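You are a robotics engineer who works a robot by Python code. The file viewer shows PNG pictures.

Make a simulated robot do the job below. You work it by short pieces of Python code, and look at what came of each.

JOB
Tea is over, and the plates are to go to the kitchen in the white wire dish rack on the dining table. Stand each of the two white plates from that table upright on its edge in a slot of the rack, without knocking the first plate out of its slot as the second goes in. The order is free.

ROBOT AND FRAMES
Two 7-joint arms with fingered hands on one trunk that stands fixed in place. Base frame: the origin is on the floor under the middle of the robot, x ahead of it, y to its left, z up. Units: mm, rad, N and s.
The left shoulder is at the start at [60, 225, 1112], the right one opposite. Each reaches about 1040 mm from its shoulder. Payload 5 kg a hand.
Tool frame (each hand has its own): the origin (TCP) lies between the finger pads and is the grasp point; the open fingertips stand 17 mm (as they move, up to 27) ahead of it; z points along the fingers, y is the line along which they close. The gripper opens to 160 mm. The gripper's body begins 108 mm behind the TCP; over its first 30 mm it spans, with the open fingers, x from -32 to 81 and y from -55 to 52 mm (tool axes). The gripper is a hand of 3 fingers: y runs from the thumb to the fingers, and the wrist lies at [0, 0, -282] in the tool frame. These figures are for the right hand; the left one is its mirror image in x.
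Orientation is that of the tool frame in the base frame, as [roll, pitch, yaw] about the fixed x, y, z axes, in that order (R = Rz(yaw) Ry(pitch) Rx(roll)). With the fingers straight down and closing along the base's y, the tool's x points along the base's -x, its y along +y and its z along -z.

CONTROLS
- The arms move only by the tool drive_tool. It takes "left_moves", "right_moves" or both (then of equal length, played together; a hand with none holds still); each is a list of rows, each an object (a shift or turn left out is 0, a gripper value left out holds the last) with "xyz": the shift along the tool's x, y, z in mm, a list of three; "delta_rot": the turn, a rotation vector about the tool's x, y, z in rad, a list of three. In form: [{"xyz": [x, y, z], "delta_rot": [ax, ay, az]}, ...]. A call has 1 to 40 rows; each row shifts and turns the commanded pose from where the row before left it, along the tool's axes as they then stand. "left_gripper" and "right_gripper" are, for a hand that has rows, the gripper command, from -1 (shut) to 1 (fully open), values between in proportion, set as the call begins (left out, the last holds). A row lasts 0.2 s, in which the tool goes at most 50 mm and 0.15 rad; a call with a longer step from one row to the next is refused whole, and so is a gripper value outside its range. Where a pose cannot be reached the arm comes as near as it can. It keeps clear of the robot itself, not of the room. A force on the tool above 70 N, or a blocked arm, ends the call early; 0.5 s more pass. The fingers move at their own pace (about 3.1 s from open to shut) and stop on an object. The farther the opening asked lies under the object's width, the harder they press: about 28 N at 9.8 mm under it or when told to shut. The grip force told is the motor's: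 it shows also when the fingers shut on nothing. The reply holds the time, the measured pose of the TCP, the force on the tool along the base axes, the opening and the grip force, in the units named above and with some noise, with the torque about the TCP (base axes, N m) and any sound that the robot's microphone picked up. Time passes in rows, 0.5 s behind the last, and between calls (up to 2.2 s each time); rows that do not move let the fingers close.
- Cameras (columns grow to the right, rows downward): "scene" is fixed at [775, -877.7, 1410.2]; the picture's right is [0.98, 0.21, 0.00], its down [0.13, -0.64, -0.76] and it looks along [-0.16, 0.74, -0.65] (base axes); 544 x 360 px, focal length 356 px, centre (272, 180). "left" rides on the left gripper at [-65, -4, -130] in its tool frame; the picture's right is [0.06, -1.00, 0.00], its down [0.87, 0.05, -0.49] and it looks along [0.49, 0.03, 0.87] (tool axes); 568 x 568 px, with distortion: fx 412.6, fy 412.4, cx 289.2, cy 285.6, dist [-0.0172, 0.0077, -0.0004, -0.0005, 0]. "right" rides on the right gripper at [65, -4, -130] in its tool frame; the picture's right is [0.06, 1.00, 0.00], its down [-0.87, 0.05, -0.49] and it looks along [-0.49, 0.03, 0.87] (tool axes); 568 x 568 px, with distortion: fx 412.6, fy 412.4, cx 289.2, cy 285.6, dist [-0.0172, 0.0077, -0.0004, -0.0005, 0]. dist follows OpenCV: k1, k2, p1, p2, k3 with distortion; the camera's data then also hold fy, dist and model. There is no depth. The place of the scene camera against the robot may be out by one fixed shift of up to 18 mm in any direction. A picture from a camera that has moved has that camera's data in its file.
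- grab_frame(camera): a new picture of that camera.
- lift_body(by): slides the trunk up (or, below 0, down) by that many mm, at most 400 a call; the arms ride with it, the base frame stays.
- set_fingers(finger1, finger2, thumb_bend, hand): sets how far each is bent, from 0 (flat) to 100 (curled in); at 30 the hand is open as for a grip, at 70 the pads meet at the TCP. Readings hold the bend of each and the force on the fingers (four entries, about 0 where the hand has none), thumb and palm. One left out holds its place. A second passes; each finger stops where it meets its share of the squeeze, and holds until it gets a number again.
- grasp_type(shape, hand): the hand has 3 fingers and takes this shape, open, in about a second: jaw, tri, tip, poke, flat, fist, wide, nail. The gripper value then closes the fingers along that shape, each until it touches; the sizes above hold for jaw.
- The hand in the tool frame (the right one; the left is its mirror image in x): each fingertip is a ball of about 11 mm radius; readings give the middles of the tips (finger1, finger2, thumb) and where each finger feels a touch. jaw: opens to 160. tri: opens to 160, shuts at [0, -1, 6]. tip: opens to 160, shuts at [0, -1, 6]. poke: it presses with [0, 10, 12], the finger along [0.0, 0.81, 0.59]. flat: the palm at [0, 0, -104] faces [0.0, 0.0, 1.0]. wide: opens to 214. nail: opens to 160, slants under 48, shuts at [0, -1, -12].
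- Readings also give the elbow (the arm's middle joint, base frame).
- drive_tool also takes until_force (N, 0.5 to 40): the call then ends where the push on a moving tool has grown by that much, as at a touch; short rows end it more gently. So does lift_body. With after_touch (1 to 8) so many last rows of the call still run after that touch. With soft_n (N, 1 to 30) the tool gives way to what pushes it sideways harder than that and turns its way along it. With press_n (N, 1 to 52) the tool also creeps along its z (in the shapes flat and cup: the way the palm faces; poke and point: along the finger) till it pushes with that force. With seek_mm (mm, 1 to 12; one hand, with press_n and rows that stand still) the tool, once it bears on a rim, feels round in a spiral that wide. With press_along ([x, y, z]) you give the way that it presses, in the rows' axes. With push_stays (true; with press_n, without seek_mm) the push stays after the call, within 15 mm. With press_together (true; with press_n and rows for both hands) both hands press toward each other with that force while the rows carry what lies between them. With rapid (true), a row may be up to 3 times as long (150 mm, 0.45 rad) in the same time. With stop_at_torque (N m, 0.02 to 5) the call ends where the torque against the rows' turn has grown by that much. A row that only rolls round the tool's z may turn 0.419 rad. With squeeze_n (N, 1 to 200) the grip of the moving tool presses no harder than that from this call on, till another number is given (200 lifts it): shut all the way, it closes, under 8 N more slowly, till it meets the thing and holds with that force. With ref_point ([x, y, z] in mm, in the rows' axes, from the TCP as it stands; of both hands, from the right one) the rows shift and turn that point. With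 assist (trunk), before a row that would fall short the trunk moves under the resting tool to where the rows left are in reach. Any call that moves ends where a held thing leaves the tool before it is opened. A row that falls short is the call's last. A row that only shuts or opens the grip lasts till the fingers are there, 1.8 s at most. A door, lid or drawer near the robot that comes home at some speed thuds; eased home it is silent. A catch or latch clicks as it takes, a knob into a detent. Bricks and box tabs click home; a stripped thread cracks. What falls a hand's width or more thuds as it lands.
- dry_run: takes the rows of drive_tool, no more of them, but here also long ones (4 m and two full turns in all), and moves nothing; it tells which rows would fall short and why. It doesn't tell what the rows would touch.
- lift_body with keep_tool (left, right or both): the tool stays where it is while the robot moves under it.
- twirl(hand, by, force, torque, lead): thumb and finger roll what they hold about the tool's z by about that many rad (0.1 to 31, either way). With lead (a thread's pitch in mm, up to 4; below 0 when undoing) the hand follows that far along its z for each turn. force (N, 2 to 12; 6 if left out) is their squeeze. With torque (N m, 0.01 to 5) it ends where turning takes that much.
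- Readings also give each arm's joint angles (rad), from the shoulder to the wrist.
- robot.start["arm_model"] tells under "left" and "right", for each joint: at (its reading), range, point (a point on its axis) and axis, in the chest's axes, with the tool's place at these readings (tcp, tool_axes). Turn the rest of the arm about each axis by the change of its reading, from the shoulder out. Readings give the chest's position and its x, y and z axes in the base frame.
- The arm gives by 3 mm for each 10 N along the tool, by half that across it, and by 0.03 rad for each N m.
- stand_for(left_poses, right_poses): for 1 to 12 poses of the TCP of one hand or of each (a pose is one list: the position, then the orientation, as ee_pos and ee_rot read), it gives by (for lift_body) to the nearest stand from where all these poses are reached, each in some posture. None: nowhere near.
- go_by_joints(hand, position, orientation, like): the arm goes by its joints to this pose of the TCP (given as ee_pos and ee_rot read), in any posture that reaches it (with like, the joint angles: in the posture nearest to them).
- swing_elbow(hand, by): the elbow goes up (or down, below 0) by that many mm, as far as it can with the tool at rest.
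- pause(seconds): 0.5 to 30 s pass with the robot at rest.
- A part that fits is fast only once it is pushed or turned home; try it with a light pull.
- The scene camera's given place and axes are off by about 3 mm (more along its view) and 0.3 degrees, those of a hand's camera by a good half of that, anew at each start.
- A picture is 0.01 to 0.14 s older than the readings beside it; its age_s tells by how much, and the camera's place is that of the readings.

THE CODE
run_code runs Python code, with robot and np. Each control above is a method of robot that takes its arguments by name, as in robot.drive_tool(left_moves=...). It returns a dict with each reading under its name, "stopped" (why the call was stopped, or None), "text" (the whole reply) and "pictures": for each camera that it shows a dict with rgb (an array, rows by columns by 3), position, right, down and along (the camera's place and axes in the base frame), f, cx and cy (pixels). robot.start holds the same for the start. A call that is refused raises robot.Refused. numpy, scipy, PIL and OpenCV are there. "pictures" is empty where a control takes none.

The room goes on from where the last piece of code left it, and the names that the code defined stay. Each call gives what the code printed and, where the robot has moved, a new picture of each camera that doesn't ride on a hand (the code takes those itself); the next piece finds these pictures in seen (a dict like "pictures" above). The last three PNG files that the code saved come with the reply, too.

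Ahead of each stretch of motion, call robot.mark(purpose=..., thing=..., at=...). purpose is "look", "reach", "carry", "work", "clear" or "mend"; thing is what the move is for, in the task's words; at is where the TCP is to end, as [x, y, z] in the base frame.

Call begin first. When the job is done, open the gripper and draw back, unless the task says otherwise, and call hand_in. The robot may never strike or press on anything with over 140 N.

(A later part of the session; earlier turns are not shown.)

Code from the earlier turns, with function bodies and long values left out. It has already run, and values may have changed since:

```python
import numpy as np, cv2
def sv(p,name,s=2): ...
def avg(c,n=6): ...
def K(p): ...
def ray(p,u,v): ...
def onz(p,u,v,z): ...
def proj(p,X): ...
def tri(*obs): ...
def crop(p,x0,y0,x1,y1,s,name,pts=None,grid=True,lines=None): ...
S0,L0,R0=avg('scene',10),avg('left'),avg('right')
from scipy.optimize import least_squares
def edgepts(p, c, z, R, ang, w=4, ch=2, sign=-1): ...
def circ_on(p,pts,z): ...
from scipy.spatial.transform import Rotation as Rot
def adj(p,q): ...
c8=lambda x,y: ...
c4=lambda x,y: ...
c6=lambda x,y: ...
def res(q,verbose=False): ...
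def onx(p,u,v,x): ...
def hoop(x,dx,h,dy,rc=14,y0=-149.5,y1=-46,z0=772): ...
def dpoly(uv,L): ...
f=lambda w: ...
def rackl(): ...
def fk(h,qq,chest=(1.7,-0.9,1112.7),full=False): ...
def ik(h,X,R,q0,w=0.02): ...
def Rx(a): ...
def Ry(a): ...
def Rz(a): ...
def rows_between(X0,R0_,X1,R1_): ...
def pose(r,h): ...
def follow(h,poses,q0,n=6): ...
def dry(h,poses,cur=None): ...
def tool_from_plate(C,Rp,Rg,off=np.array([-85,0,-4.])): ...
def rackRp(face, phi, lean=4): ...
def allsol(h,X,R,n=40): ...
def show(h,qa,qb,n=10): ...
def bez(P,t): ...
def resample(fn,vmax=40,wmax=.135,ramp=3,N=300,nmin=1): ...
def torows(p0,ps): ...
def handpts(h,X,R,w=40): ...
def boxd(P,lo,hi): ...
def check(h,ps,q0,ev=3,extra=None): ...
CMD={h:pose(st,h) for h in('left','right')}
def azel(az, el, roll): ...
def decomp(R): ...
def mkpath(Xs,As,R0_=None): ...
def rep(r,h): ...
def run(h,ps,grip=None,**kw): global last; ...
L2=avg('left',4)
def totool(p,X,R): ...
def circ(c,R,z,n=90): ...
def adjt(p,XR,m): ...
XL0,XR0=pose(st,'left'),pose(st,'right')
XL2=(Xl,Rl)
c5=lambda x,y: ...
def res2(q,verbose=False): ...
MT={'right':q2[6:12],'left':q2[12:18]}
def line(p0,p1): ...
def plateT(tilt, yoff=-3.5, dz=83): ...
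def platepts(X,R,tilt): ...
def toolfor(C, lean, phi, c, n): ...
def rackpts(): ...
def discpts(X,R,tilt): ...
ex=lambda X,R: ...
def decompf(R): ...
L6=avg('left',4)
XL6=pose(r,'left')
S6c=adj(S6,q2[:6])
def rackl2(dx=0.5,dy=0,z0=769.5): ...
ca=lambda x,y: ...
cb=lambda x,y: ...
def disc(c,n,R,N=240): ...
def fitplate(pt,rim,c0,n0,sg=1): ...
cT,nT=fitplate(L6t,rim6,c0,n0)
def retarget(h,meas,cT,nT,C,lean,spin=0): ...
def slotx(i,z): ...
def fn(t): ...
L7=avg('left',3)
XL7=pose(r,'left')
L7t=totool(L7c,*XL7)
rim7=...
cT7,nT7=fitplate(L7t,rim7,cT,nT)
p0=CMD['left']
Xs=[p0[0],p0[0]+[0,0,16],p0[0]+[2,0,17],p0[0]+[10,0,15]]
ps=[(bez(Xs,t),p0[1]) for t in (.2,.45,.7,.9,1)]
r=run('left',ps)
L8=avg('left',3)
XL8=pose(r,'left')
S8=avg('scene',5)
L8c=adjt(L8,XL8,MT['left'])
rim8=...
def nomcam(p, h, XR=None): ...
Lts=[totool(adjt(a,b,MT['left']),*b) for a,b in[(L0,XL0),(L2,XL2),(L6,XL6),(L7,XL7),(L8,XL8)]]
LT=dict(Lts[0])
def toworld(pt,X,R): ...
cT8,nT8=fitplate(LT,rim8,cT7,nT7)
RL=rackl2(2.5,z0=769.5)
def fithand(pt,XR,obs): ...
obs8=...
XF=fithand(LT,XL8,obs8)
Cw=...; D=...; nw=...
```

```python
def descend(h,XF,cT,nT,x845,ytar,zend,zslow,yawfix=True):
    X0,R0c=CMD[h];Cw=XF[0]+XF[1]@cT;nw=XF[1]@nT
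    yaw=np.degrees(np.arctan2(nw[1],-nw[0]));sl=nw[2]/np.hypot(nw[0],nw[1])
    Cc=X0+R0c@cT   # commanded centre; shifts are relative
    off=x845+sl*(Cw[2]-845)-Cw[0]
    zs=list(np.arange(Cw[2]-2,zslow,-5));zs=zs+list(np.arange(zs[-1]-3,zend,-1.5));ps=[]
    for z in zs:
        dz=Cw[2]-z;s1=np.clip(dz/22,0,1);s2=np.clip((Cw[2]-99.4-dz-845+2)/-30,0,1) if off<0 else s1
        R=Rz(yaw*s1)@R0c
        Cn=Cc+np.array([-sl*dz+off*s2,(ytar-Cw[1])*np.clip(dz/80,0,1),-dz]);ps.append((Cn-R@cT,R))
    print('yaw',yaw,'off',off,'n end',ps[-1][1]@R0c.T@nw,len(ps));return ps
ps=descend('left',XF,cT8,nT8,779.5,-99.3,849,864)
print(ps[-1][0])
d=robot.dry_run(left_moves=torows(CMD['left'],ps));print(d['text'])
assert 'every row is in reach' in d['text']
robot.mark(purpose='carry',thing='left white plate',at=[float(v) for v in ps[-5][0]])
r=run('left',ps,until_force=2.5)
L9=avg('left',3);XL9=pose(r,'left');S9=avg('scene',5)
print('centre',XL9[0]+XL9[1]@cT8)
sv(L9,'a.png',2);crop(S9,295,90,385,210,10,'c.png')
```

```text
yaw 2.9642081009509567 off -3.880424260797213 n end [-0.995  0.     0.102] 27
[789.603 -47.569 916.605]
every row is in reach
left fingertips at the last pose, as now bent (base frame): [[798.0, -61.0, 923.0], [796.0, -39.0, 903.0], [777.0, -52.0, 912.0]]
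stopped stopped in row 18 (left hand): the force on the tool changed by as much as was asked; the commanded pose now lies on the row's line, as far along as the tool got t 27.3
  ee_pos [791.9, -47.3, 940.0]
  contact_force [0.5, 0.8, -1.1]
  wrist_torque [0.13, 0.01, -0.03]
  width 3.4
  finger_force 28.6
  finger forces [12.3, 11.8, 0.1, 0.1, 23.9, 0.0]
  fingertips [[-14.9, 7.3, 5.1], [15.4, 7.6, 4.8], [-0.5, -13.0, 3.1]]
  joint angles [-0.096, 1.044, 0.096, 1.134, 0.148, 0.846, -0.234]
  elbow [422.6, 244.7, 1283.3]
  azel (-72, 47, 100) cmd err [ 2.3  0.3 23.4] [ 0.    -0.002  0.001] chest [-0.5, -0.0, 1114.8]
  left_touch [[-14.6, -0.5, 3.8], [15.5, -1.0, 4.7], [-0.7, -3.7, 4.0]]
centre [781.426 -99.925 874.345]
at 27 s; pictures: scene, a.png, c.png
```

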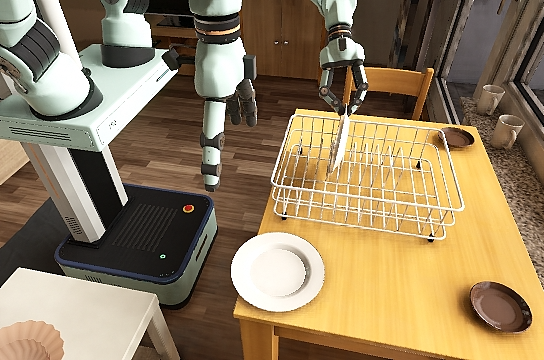

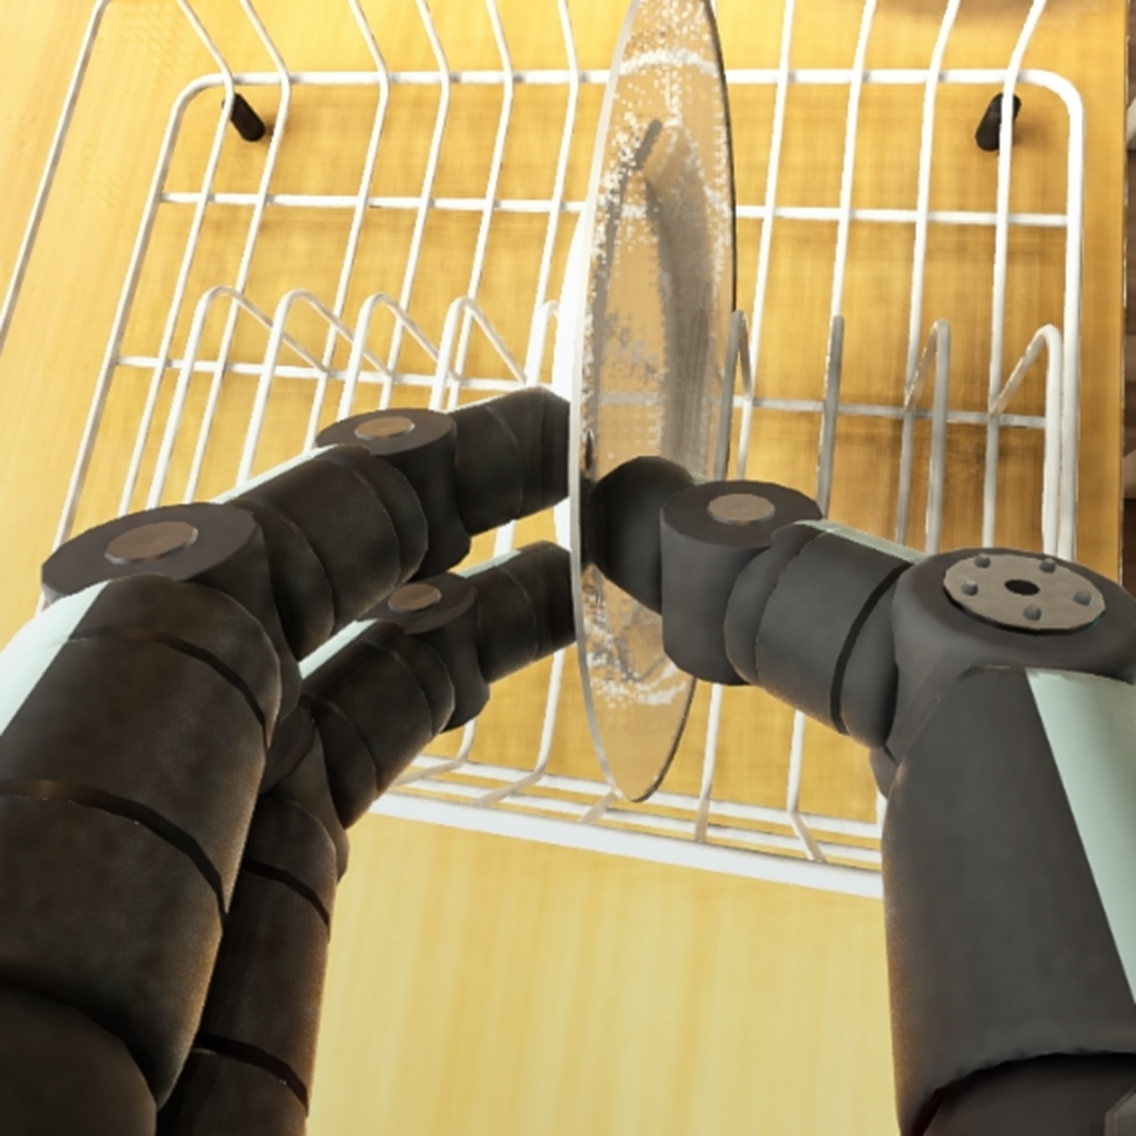

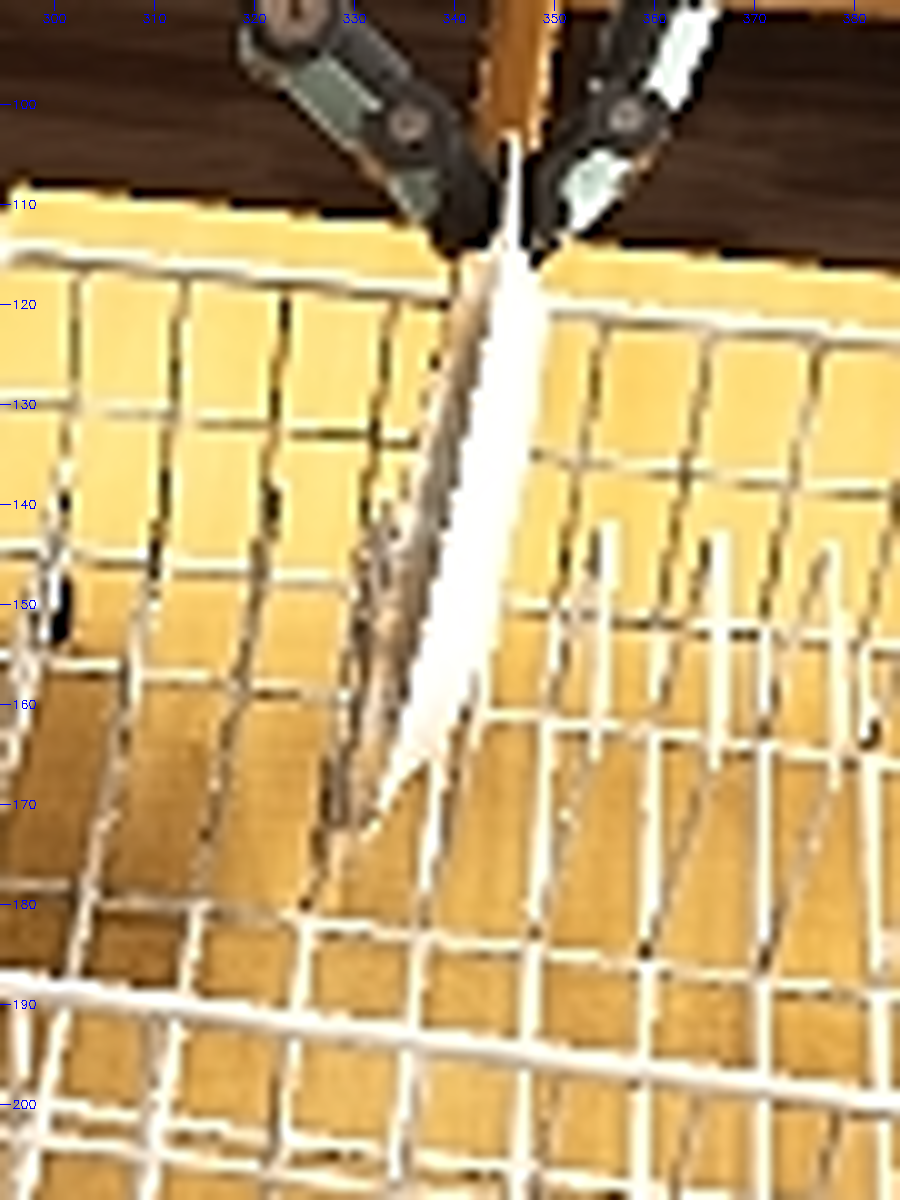

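```python
L9c=toworld(LT,*XL9)
crop(L9,250,0,400,420,4,'a.png',lines=[proj(LT,disc(cT8,nT8,99.4))])
crop(L9,200,80,500,420,5,'b.png',lines=[proj(L9c,l) for l in RL])
Cw=XL9[0]+XL9[1]@cT8;nw=XL9[1]@nT8;D=disc(Cw,nw,99.4);print('world',Cw,nw,D[D[:,2].argmin()])
crop(S9,305,100,365,195,14,'c.png',lines=[proj(S6c,disc(Cw,nw,99.4))])
F=[robot.grab_frame(camera='scene') for _ in range(12)]
print([k for k in F[0].keys()])
```

```text
world [781.426 -99.925 874.345] [-0.995 -0.001  0.1  ] [ 771.455 -100.59   775.448]
['stopped', 'text', 'taken', 'pictures']
at 27 s; pictures: a.png, b.png, c.png
```

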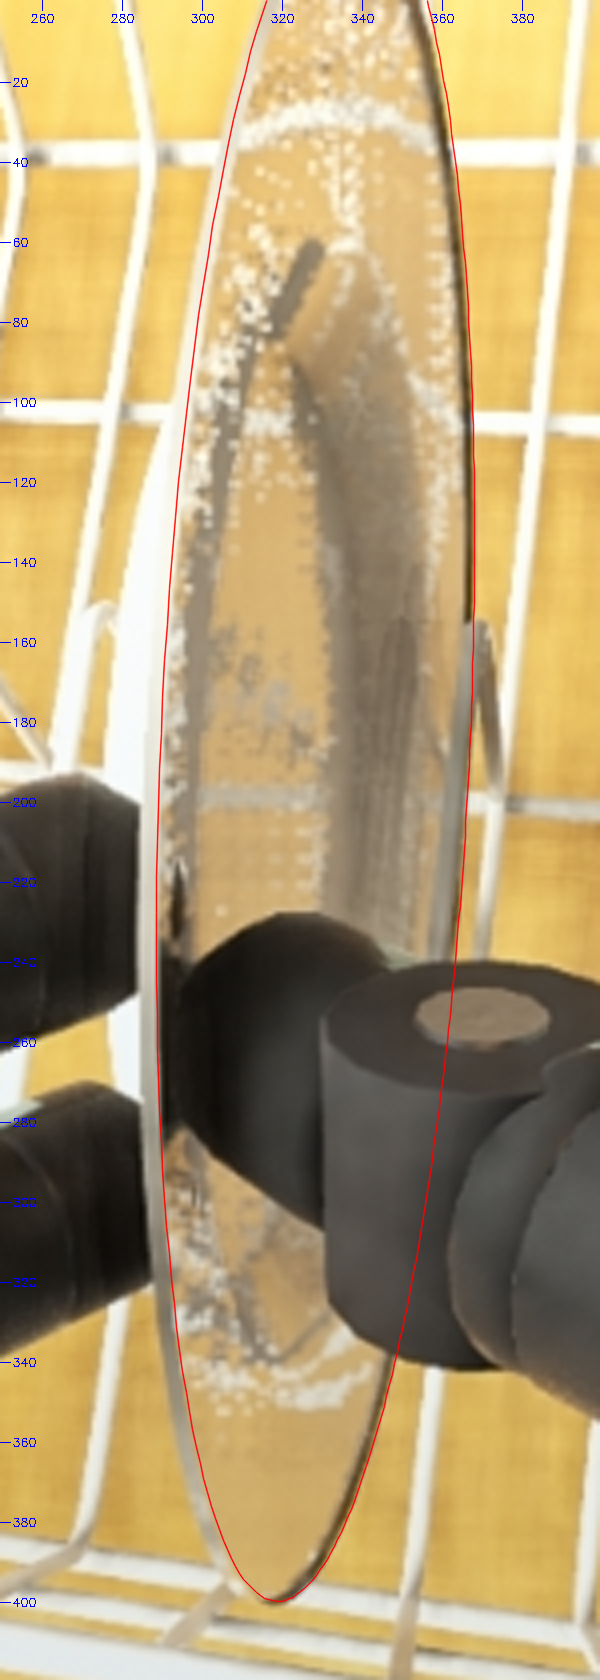

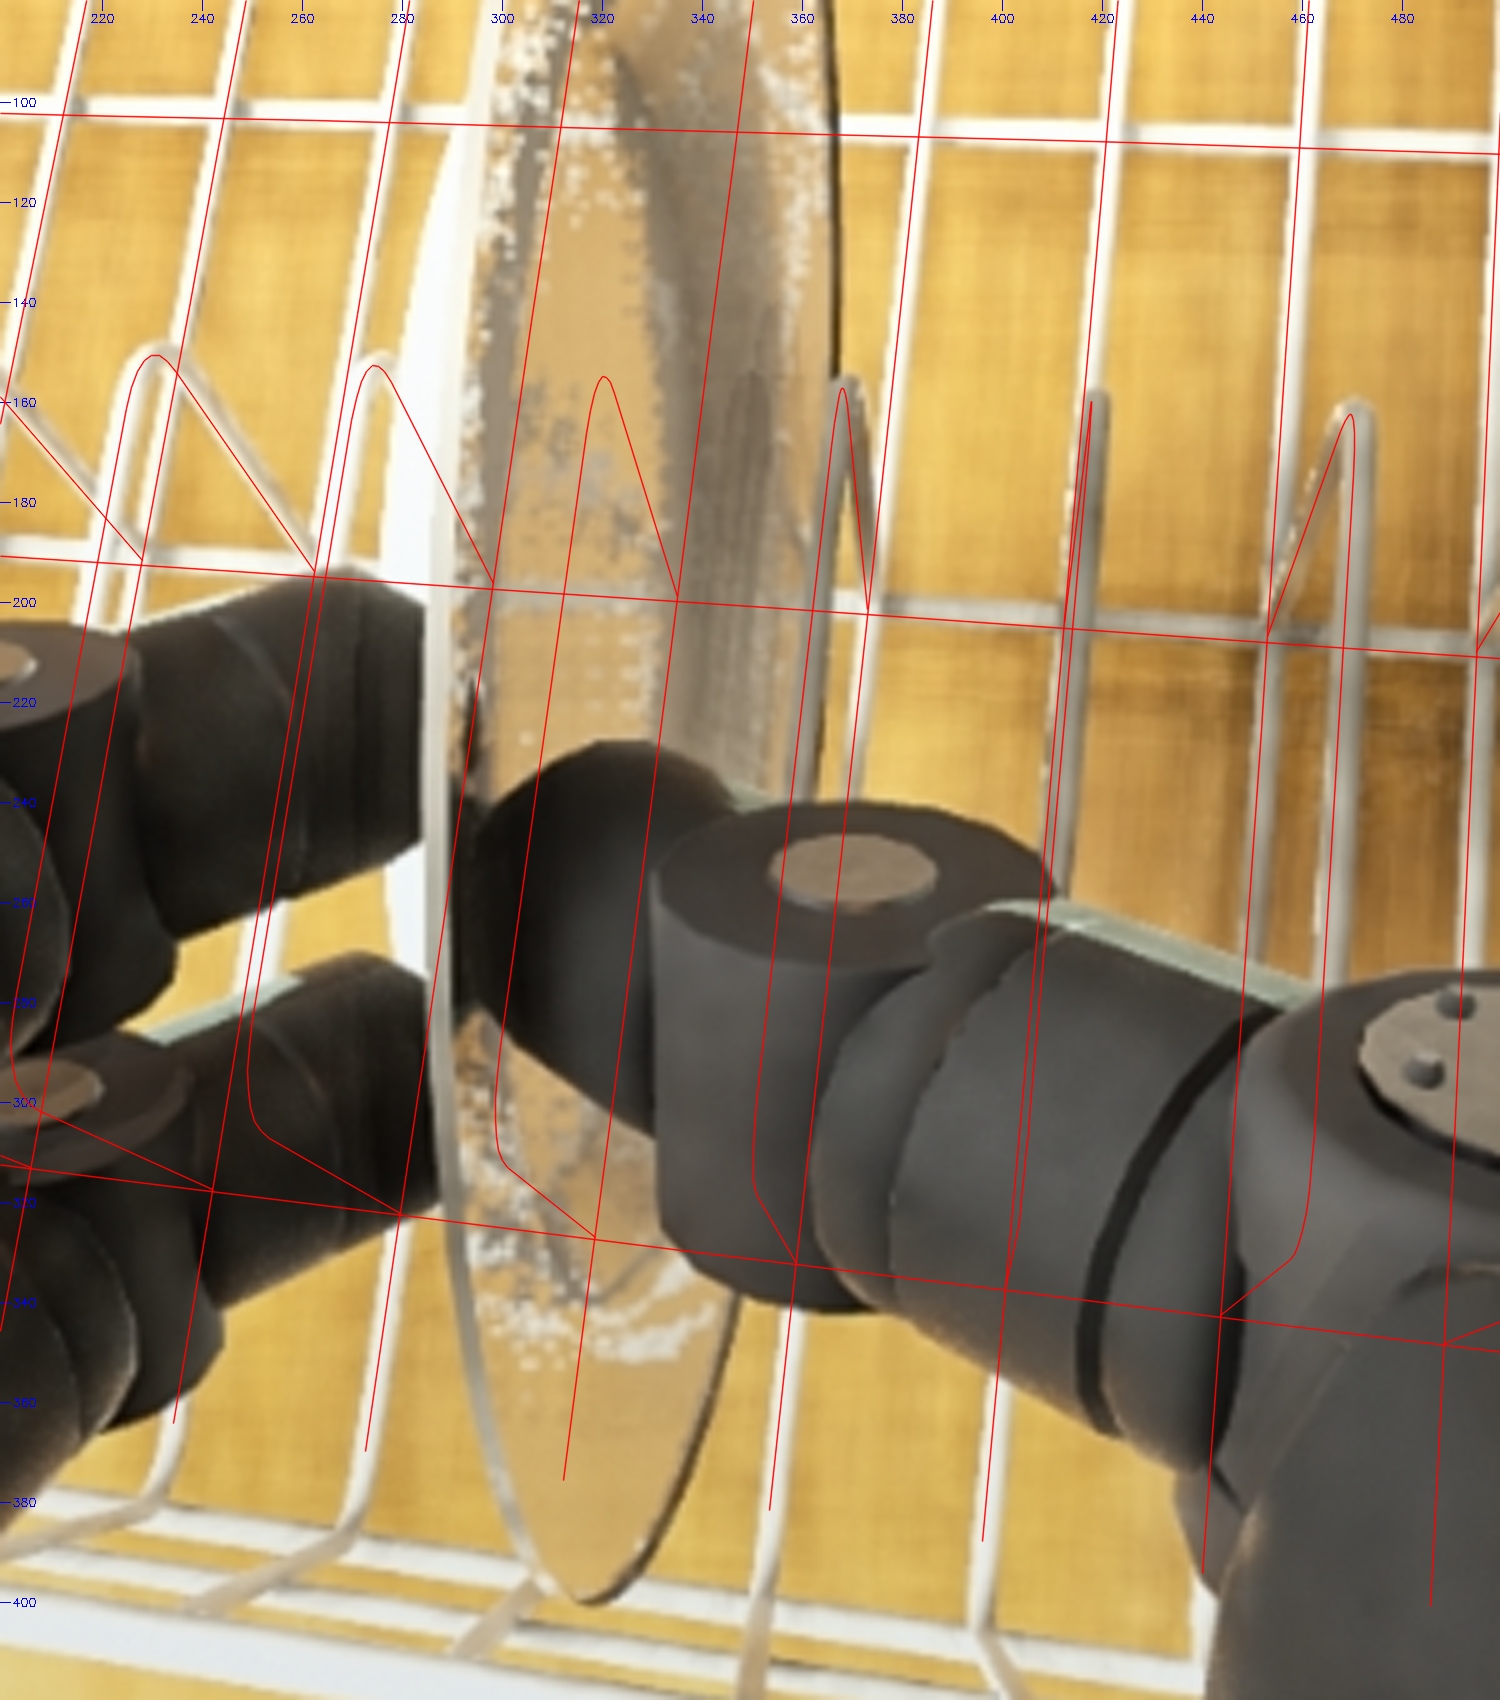

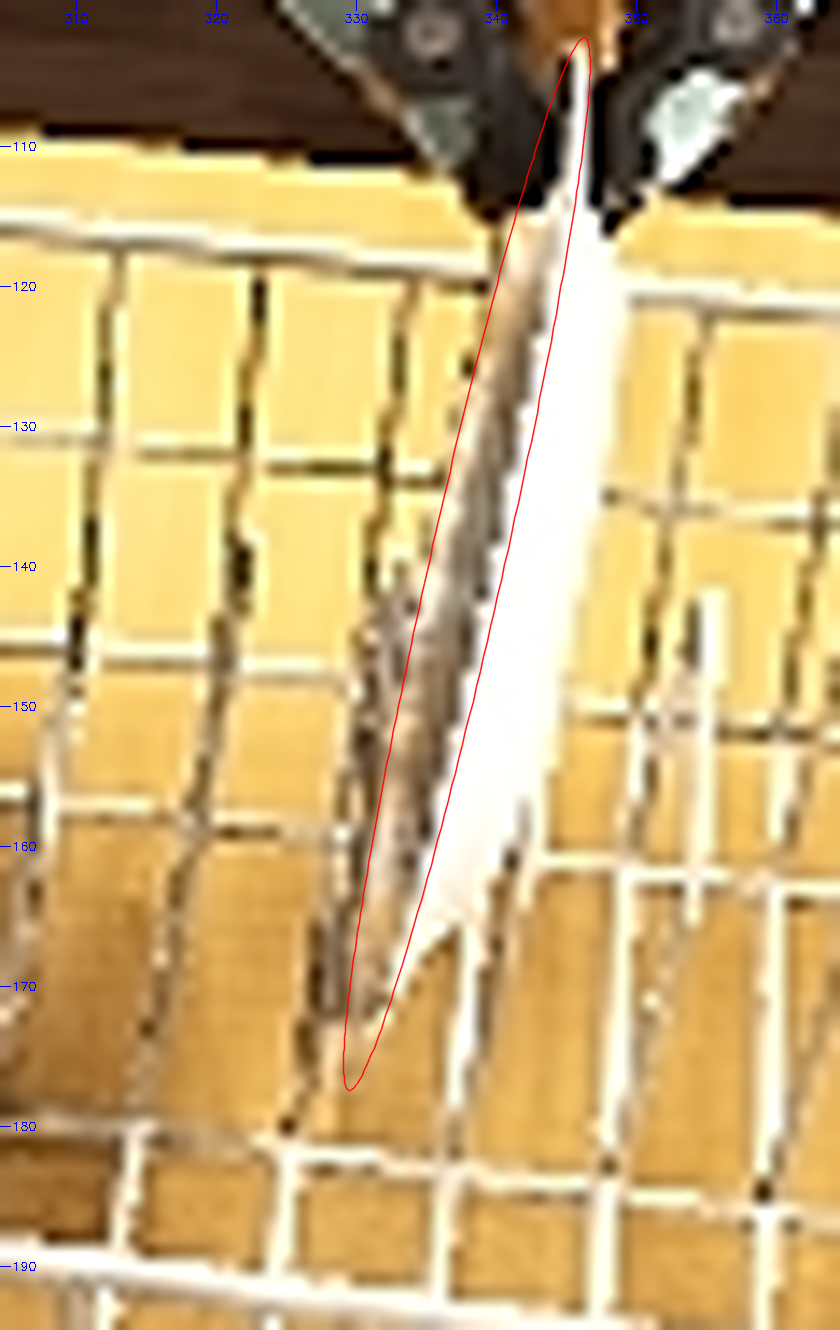

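```python
X0,R0c=CMD['left'];R1c=Ry(-3.5)@R0c
ps=[(X0+[-.3,0,2],Ry(-.7)@R0c),(X0+[-.7,0,2.7],Ry(-2.2)@R0c),(X0+[-1,0,2.5],R1c),(X0+[-1,0,1],R1c)]
ps+=[(X0+[-1+.05*(z),0.02*-z,z],R1c) for z in np.arange(-1.5,-26,-2)]
robot.mark(purpose='carry',thing='left white plate',at=[float(v) for v in ps[-3][0]])
r=run('left',ps,until_force=3.5)
L10=avg('left',3);XL10=pose(r,'left');S10=avg('scene',5)
print('centre',XL10[0]+XL10[1]@cT8)
crop(L10,250,0,400,420,4,'a.png',lines=[proj(LT,disc(cT8,nT8,99.4))]);crop(S10,295,90,385,210,10,'c.png')
```

```text
stopped stopped in row 7 (left hand): the force on the tool changed by as much as was asked; the commanded pose now lies on the row's line, as far along as the tool got t 29.1
  ee_pos [792.5, -47.6, 941.5]
  contact_force [-0.2, -0.5, -1.2]
  wrist_torque [0.15, 0.0, 0.01]
  width 3.4
  finger_force 28.2
  finger forces [12.6, 11.6, 0.0, 0.0, 24.4, 0.0]
  fingertips [[-14.9, 7.3, 5.1], [15.4, 7.6, 4.8], [-0.5, -13.0, 3.1]]
  joint angles [-0.079, 1.014, 0.124, 1.21, 0.18, 0.744, -0.26]
  elbow [419.1, 256.1, 1292.5]
  azel (-68, 46, 105) cmd err [ 2.9 -0.8 27. ] [ 0.002  0.004 -0.001] chest [-0.4, -0.0, 1114.8]
  left_touch [[-14.9, -1.2, 4.2], [15.0, -0.5, 5.1], [-0.8, -3.8, 4.1]]
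centre [ 785.776 -100.077  875.238]
at 29 s; pictures: scene, a.png, c.png
```

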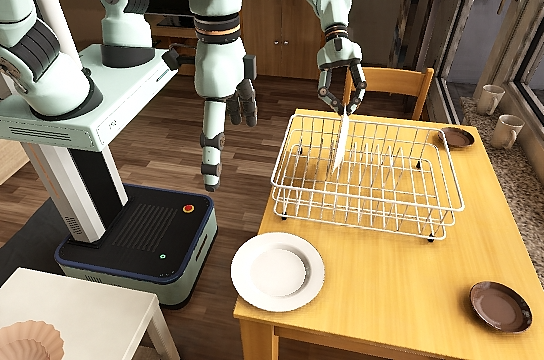

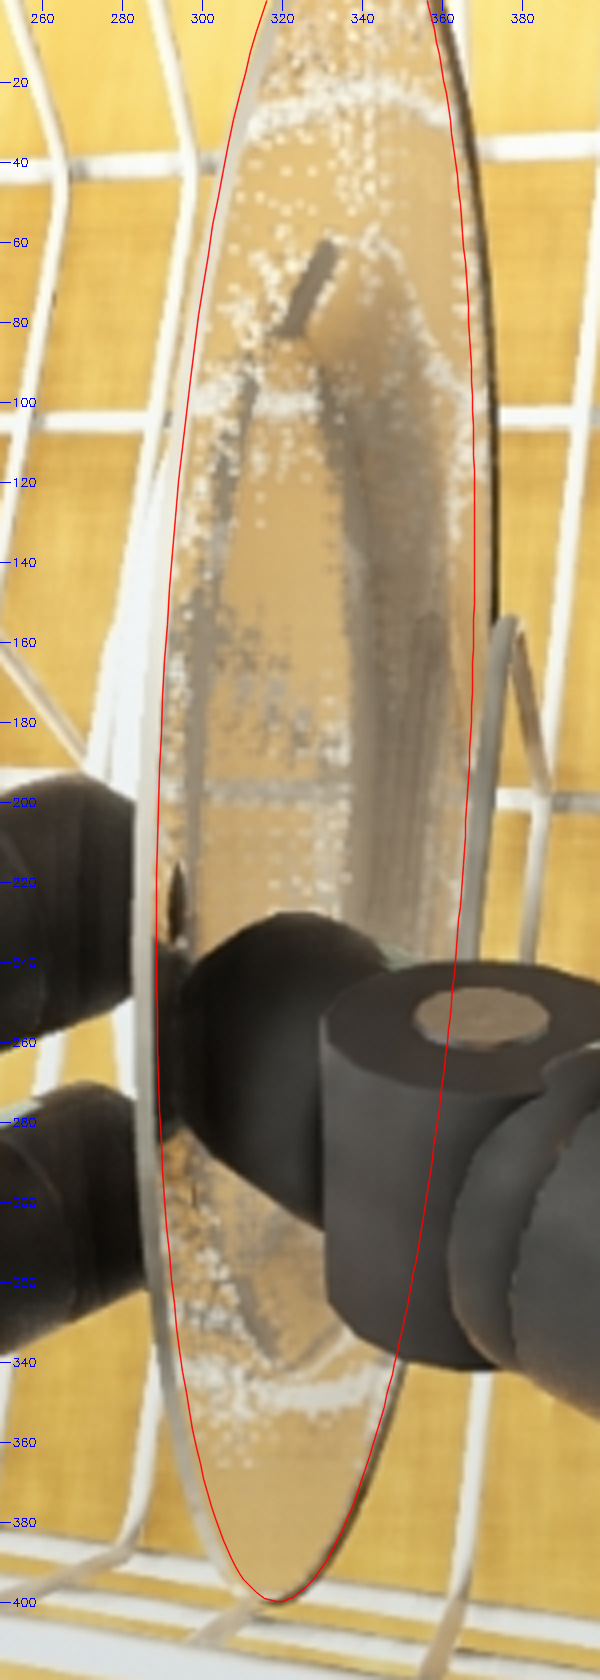

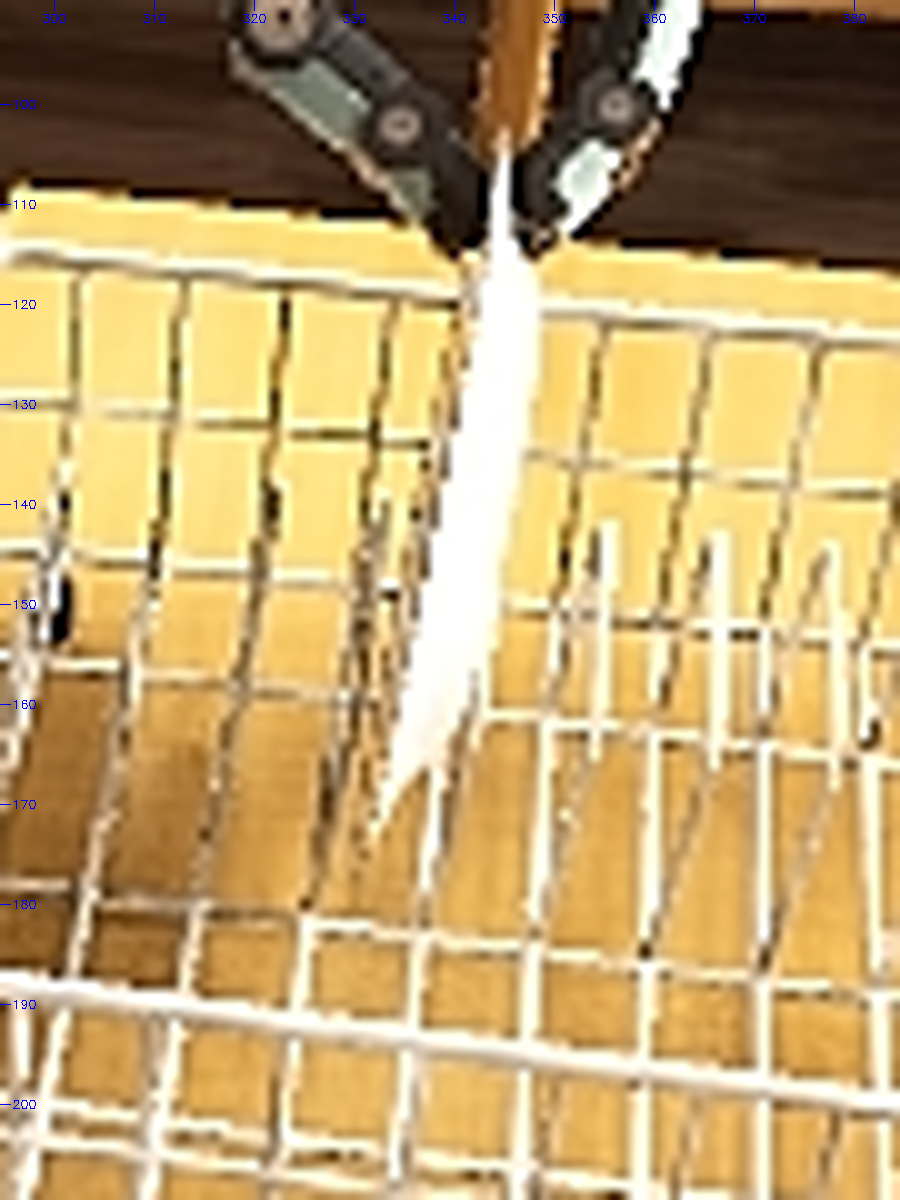

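```python
X0,R0c=CMD['left']
r=run('left',[(X0+[0,0,-.8],R0c)]*4);print(r.get('left_mean force'))
Fz=r['left_mean force'][2]
if Fz>-1.6:
    robot.mark(purpose='clear',thing='left white plate',at=[float(v) for v in CMD['left'][0]])
    r=run('left',[CMD['left']]*4,grip=-0.55);print(r['text'][:700])
L11=avg('left',3);XL11=pose(r,'left');S11=avg('scene',5)
sv(L11,'a.png',2);crop(S11,295,90,385,210,10,'c.png')
```

```text
stopped None t 29.9
  ee_pos [790.4, -48.1, 939.8]
  contact_force [1.2, -0.1, 0.8]
  wrist_torque [0.14, 0.0, 0.0]
  width 3.2
  finger_force 27.5
  finger forces [13.1, 11.8, 0.0, 0.0, 24.4, 0.0]
  fingertips [[-14.9, 6.5, 4.6], [15.4, 7.6, 4.8], [-0.5, -13.0, 3.1]]
  joint angles [-0.079, 1.012, 0.126, 1.213, 0.182, 0.74, -0.26]
  elbow [420.9, 255.7, 1292.1]
  azel (-68, 46, 105) cmd err [-2.1 -0.5 -0.9] [0. 0. 0.] chest [-0.5, -0.0, 1114.8]
  left_touch [[-15.0, -1.0, 4.1], [15.6, -1.0, 5.0], [-0.9, -3.6, 4.4]]
[0.06, 0.61, 0.21]
stopped None t 31.9
  ee_pos [790.8, -47.8, 939.3]
  contact_force [1.3, 0.1, -0.1]
  wrist_torque [-0.01, -0.04, 0.01]
  width 36.2
  finger_force 0.1
  finger forces [0.0, 0.0, 0.0, 0.0, 0.0, 0.1]
  fingertips [[-14.9, 28.0, 6.4], [15.3, 28.1, 6.2], [0.5, -30.0, 4.8]]
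  joint angles [-0.075, 1.014, 0.129, 1.215, 0.183, 0.737, -0.264]
  elbow [420.9, 256.0, 1295.3]
  azel (-68, 46, 105) cmd err [-1.7 -0.2 -1.4] [-0.004 -0.001  0.002] chest [-0.5, -0.1, 1114.8]
time_s: 31.9
left_ee_pos: [790.8, -47.8, 939.3]
left_ee_rot: [2.904, 0.735, 1.601]
left_contact_force: [1.3, 0.1, -0.1]
left_mean force: [0.23, 0.27, 0.73]
left_wrist_torque: [-0.01, -0.04, 0.01]
left_width: 36.2
left_finger_force: 0.1
left_shape: jaw
left_bend: [61.0, 61.0, 61.0]
left_finger forces: [0.0, 0.0, 0.0, 0.0, 0.0, 0.1]
left_fingertips: [[-14.9, 28.0, 6.4], [15.3, 28.1, 6.2], [0.5, -30.0, 4.8]]
left_joint angles: [-0.075, 1.014, 0.129, 1.215, 0.183, 0.737, -0.264]
left_elbow: [420.9, 256.0, 1295.3]
right_ee_pos: [600.0, -423.0, 1059.3]
right_ee_rot: [3.141, -0.001, -3.141]
right_contact_force: [0.0, -0.4, 0.0]
right_mean force: [-0.01, 0.02, -0.16]
right_wrist_torque: [-0.02, -0.0
at 32 s; pictures: scene, a.png, c.png
```

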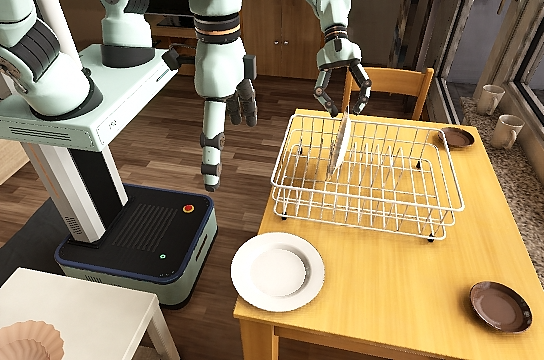

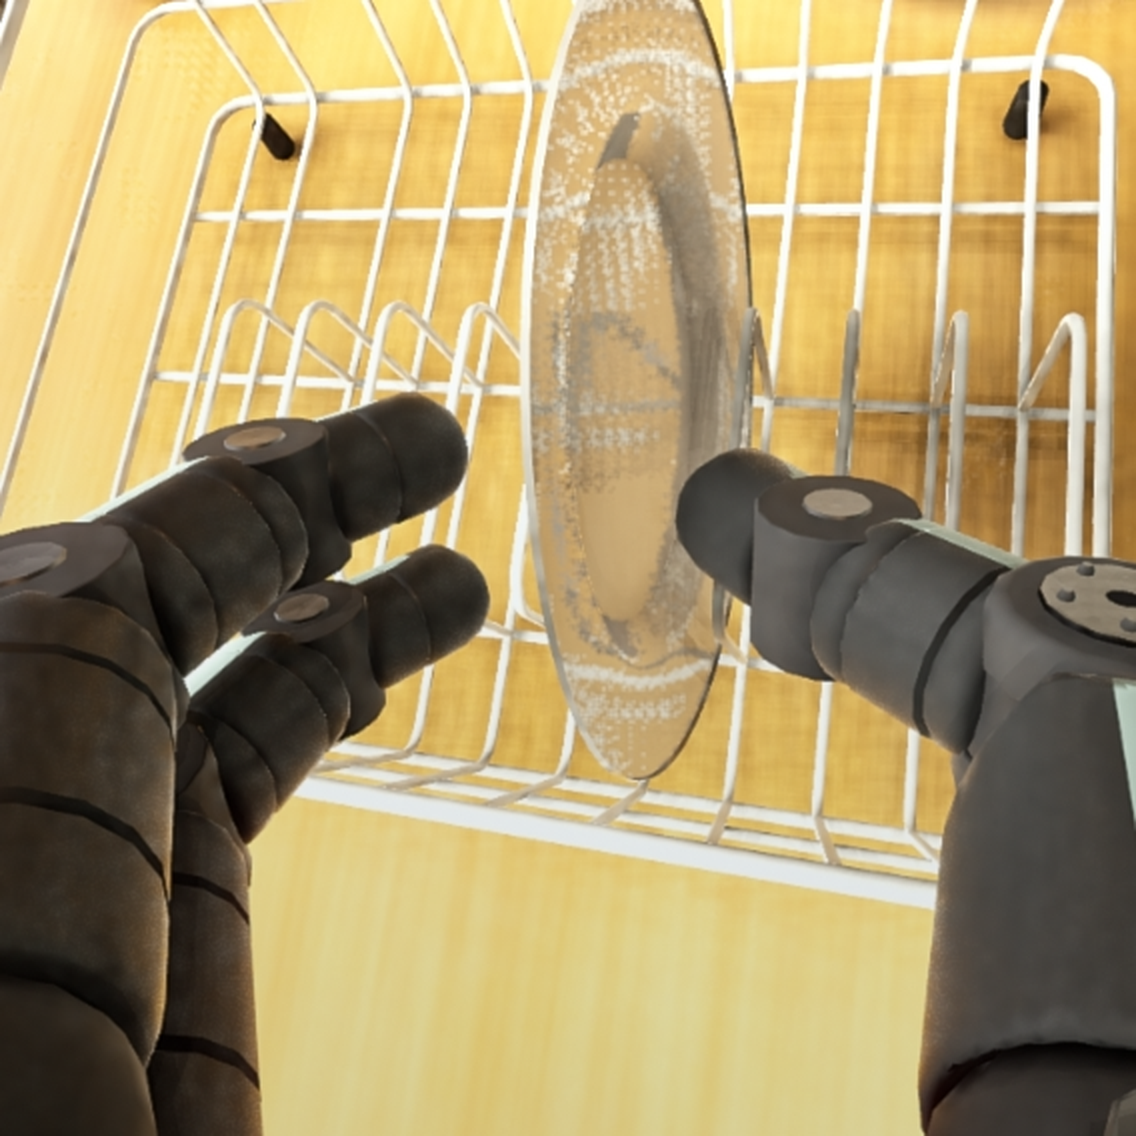

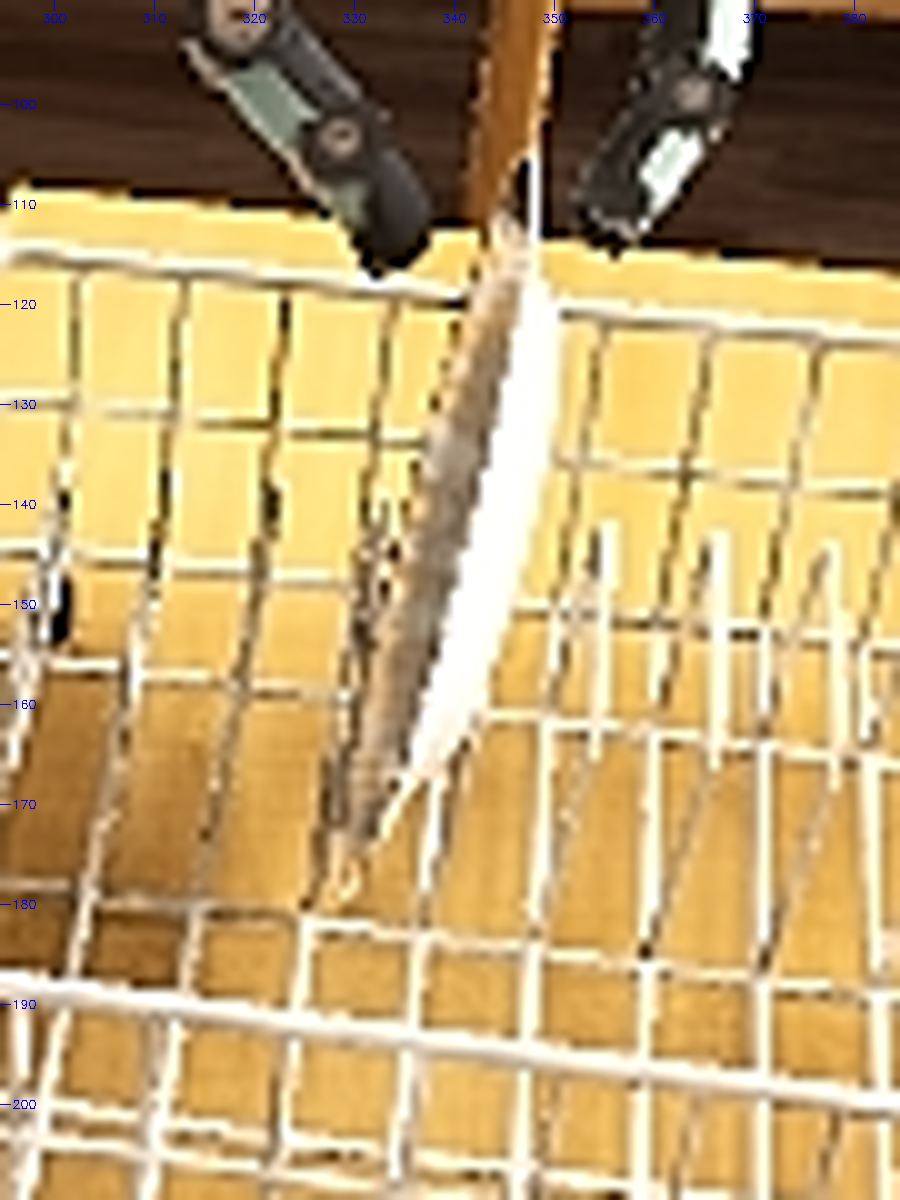

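```python
def fitfree(obs,c0,n0):
    def f(w):
        n=np.array([-1,w[3],w[4]]);D=disc(w[:3],n,99.4)
        return np.concatenate([[dpoly(np.array(uv),C) for uv in rim] for p,rim in obs for C in [proj(p,D)]])
    s=least_squares(f,np.r_[c0,n0[1]/-n0[0],n0[2]/-n0[0]],x_scale=[1,1,1,.01,.01]);n=np.array([-1,*s.x[3:]]);print(s.fun.round(1));return s.x[:3],n/np.linalg.norm(n)
h2=lambda x,y:(x/2-.25,y/2-.25)
L11c=toworld(LT,*XL11)
C1,n1=fitfree([(L11c,[h2(*a) for a in [(580,2),(553,90),(535,220),(529,360),(533,490),(549,620),(580,725),(612,770),(640,779),(672,757),(712,680),(751,300),(745,200),(727,90),(701,2)]])],[785,-103,870],[-1,0,.14])
print(C1,n1,np.degrees(np.arcsin(n1[1:])))
crop(L11,240,0,400,420,4,'a.png',lines=[proj(L11c,disc(C1,n1,99.4))])
# right reach
CA=np.array([689.3,-446.5,767]);gR=(np.array([605.3,-446.5,763.6]),azel(0,10,0));preR=(gR[0]-gR[1][:,2]*62+[0,0,2],gR[1])
print(np.allclose(azel(110,90,-160),CMD['right'][1],atol=.01))
for Xs,As in [([[540,-340,980],[510,-330,900]],[(105,30,-115),(55,-15,-50)]),([[550,-370,980],[520,-370,880]],[(105,35,-120),(60,-5,-55)])]:
    fnR=mkpath([CMD['right'][0]]+Xs+[preR[0]],[(110,90,-160)]+As+[(0,10,0)],CMD['right'][1])
    psR=resample(fnR,vmax=35,wmax=.13);print(len(psR))
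    _=check('right',psR,np.array(last['right_joint angles']),4)
```

```text
[0.3 0.5 0.5 0.9 0.4 0.5 0.8 0.2 0.4 0.6 1.  0.1 0.3 0.3 0.3]
[ 785.817 -104.861  871.059] [-0.992  0.001  0.128] [0.076 7.33 ]
True
37
0 [ 597. -421. 1057.] [-0.01  0.02 -1.  ] [ 0.11  0.43 -0.13  1.44 -0.7   1.44 -2.11] e 0.0 dq 0.02 rack 172 tab 280 wr [ 600. -428. 1339.] 
4 [ 581. -399. 1034.] [-0.09  0.3  -0.95] [ 0.23  0.5  -0.13  1.37 -0.49  1.61 -2.07] e 0.0 dq 0.06 rack 150 tab 244 wr [ 607. -484. 1301.] 
8 [ 565. -380. 1007.] [-0.11  0.59 -0.8 ] [ 0.35  0.58 -0.15  1.36 -0.26  1.73 -1.92] e 0.0 dq 0.06 rack 123 tab 216 wr [ 596. -545. 1233.] 
12 [ 551. -367.  979.] [-0.03  0.79 -0.61] [ 0.46  0.64 -0.2   1.44 -0.01  1.78 -1.74] e 0.0 dq 0.06 rack 97 tab 203 wr [ 559. -590. 1152.] 
16 [ 541. -360.  951.] [ 0.15  0.9  -0.41] [ 0.54  0.7  -0.26  1.57  0.26  1.79 -1.58] e 0.0 dq 0.07 rack 82 tab 167 wr [ 500. -614. 1067.] 
20 [ 534. -361.  919.] [ 0.38  0.9  -0.23] [ 0.62  0.77 -0.31  1.73  0.52  1.81 -1.46] e 0.0 dq 0.07 rack 86 tab 134 wr [ 426. -614.  985.] 
24 [ 530. -371.  884.] [ 0.63  0.77 -0.1 ] [ 0.69  0.86 -0.35  1.89  0.78  1.86 -1.37] e 0.0 dq 0.06 rack 94 tab 106 wr [ 352. -588.  913.] 
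28 [ 531. -392.  845.] [ 0.85  0.53 -0.05] [ 0.74  0.96 -0.35  2.03  1.05  1.95 -1.28] e 0.0 dq 0.07 rack 112 tab 84 wr [ 292. -540.  860.] 
32 [ 538. -423.  803.] [ 0.97  0.21 -0.1 ] [ 0.74  1.06 -0.32  2.14  1.38  2.05 -1.14] e 0.0 dq 0.09 rack 109 tab 56 wr [ 263. -482.  831.] 
36 [ 544. -446.  776.] [ 0.98  0.   -0.17] [ 0.7   1.1  -0.3   2.19  1.64  2.08 -0.96] e 0.0 dq 0.03 rack 126 tab 59 wr [ 267. -446.  825.] 
37
0 [ 598. -422. 1057.] [-0.01  0.02 -1.  ] [ 0.11  0.43 -0.13  1.44 -0.7   1.44 -2.11] e 0.0 dq 0.02 rack 172 tab 279 wr [ 600. -428. 1339.] 
4 [ 583. -407. 1031.] [-0.09  0.3  -0.95] [ 0.24  0.51 -0.13  1.35 -0.49  1.61 -2.08] e 0.0 dq 0.06 rack 150 tab 241 wr [ 608. -492. 1298.] 
8 [ 568. -395. 1000.] [-0.1   0.58 -0.81] [ 0.37  0.6  -0.16  1.33 -0.26  1.74 -1.93] e 0.0 dq 0.06 rack 123 tab 209 wr [ 597. -558. 1228.] 
12 [ 556. -388.  968.] [-0.01  0.77 -0.63] [ 0.48  0.67 -0.21  1.4  -0.02  1.78 -1.74] e 0.0 dq 0.06 rack 101 tab 192 wr [ 559. -606. 1147.] 
16 [ 546. -386.  937.] [ 0.16  0.88 -0.45] [ 0.56  0.73 -0.27  1.52  0.25  1.78 -1.55] e 0.0 dq 0.07 rack 94 tab 152 wr [ 501. -633. 1064.] 
20 [ 540. -389.  904.] [ 0.39  0.87 -0.3 ] [ 0.63  0.79 -0.34  1.67  0.53  1.78 -1.4 ] e 0.0 dq 0.07 rack 94 tab 116 wr [ 429. -634.  987.] 
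24 [ 536. -397.  869.] [ 0.64  0.75 -0.18] [ 0.68  0.86 -0.38  1.84  0.81  1.81 -1.28] e 0.0 dq 0.07 rack 114 tab 91 wr [ 357. -609.  920.] 
28 [ 536. -412.  834.] [ 0.84  0.52 -0.12] [ 0.72  0.95 -0.38  1.99  1.1   1.88 -1.19] e 0.0 dq 0.07 rack 116 tab 72 wr [ 298. -559.  868.] 
32 [ 540. -432.  798.] [ 0.97  0.21 -0.13] [ 0.74  1.04 -0.33  2.13  1.41  1.99 -1.07] e 0.0 dq 0.08 rack 113 tab 54 wr [ 267. -491.  836.] 
36 [ 544. -446.  776.] [ 0.98  0.   -0.17] [ 0.72  1.09 -0.27  2.19  1.65  2.05 -0.96] e 0.0 dq 0.03 rack 126 tab 59 wr [ 267. -446.  825.]
at 32 s; pictures: a.png
```

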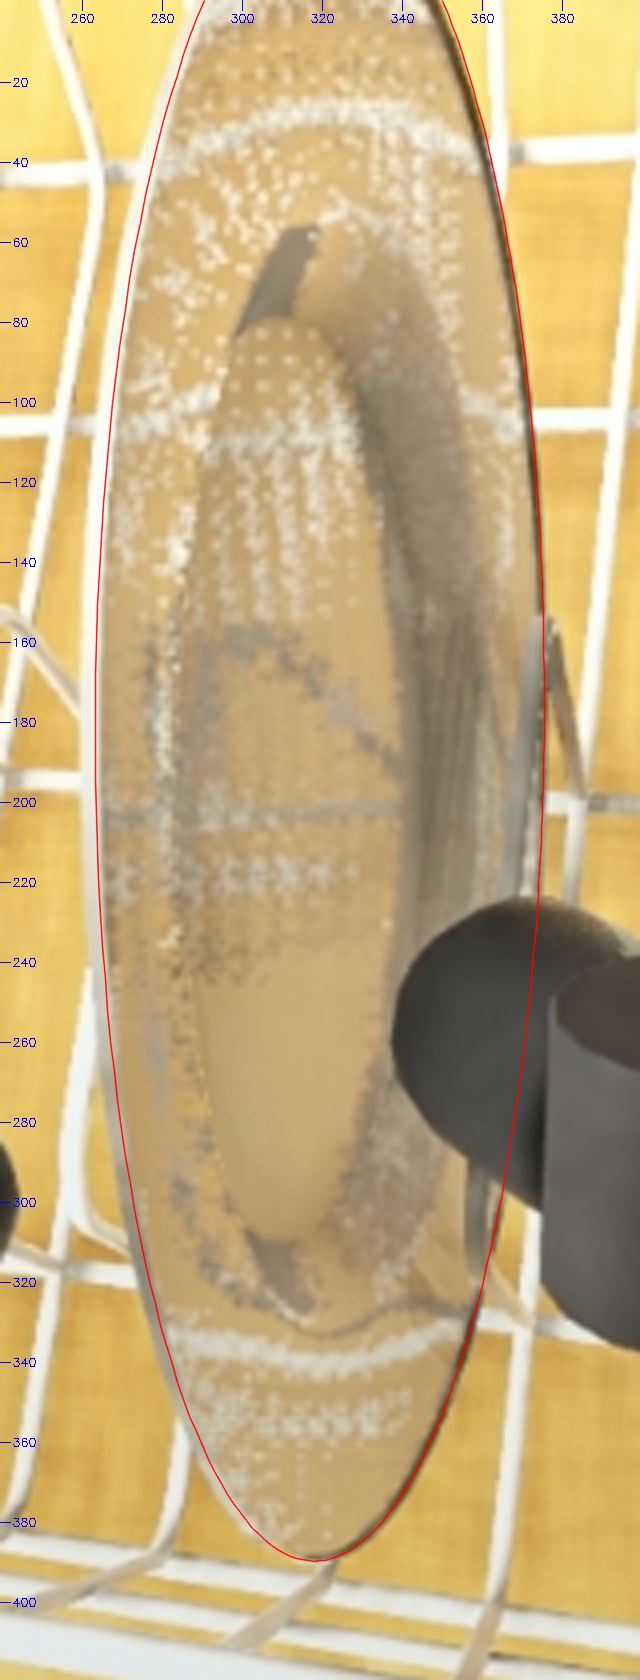

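```python
X0,R0c=CMD['left']
psL=resample(lambda t:(bez([X0,X0+[7,50,68],[790,70,1050],[760,120,1075]],t),R0c),vmax=25,ramp=3);print(len(psL))
_=check('left',psL,np.array(last['left_joint angles']),4)
n=len(psR);psL2=psL+[psL[-1]]*(n-len(psL))
rl,rr_=torows(CMD['left'],psL2),torows(CMD['right'],psR)
d=robot.dry_run(left_moves=rl,right_moves=rr_);print(d['text'])
assert 'every row is in reach' in d['text']
robot.mark(purpose='clear',thing='left white plate',at=[float(v) for v in psL[-1][0]])
r=run('left',psL,grip=1.0)
robot.mark(purpose='reach',thing='right white plate',at=[float(v) for v in preR[0]])
r=run('right',psR,grip=-0.65)
R2=avg('right',4);XR2=pose(r,'right');R2c=adjt(R2,XR2,MT['right'])
lines=[proj(R2c,circ(CA,99.4,767)),proj(R2c,[[621.3,y,748] for y in np.linspace(-554,-200,30)])]
crop(R2,180,0,380,330,5,'a.png',lines=lines);sv(R2,'b.png',2)
```

```text
12
0 [793. -44. 946.] [ 0.25 -0.64 -0.72] [-0.08  1.01  0.12  1.19  0.17  0.77 -0.26] e 0.0 dq 0.03 rack 23 tab 149 wr [ 722.  137. 1150.] 
4 [ 794.   11. 1004.] [ 0.25 -0.64 -0.72] [-0.04  0.9   0.11  1.19  0.12  0.91 -0.3 ] e 0.0 dq 0.04 rack 81 tab 207 wr [ 722.  192. 1208.] 
8 [ 775.   90. 1059.] [ 0.25 -0.64 -0.72] [ 0.05  0.76  0.11  1.23  0.08  1.06 -0.38] e 0.0 dq 0.04 rack 156 tab 263 wr [ 703.  271. 1263.] 
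11 [ 760.  120. 1075.] [ 0.25 -0.64 -0.72] [ 0.09  0.7   0.11  1.27  0.07  1.1  -0.42] e 0.0 dq 0.01 rack 185 tab 279 wr [ 689.  301. 1279.] 
every row is in reach
left fingertips at the last pose, as now bent (base frame): [[786.0, 110.0, 1084.0], [786.0, 132.0, 1064.0], [730.0, 111.0, 1064.0]]
right fingertips at the last pose, as now bent (base frame): [[536.0, -462.0, 687.0], [537.0, -432.0, 687.0], [566.0, -447.0, 866.0]]
stopped None t 34.8
  ee_pos [758.1, 121.1, 1072.5]
  contact_force [-0.4, -0.4, 2.0]
  wrist_torque [-0.03, 0.0, 0.02]
  width 159.6
  finger_force 0.1
  finger forces [0.0, 0.0, 0.0, 0.1, 0.0, 0.0]
  fingertips [[-15.4, 90.1, 7.6], [15.1, 90.3, 7.4], [0.1, -92.4, 4.6]]
  joint angles [0.096, 0.695, 0.122, 1.292, 0.077, 1.082, -0.421]
  elbow [345.4, 342.6, 1371.6]
  azel (-68, 46, 105) cmd err [-1.9  1.1 -2.5] [-0.004 -0.002  0.002] chest [-0.5, -0.1, 1114.8]
stopped None t 42.7
  ee_pos [544.9, -446.3, 776.6]
  contact_force [-0.3, 0.3, 0.0]
  wrist_torque [0.0, -0.04, 0.03]
  width 28.3
  finger_force 0.0
  finger forces [0.0, 0.1, 0.1, 0.1, 0.0, 0.1]
  fingertips [[14.5, 25.3, 6.9], [-15.3, 25.1, 6.2], [0.6, -25.3, 5.2]]
  joint angles [0.728, 1.089, -0.264, 2.189, 1.651, 2.039, -0.967]
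  elbow [329.0, -518.5, 1167.1]
  azel (0, 10, 0) cmd err [0.7 0.2 0.2] [-0.003 -0.    -0.   ] chest [0.5, 0.3, 1112.6]
at 43 s; pictures: scene, a.png, b.png
```

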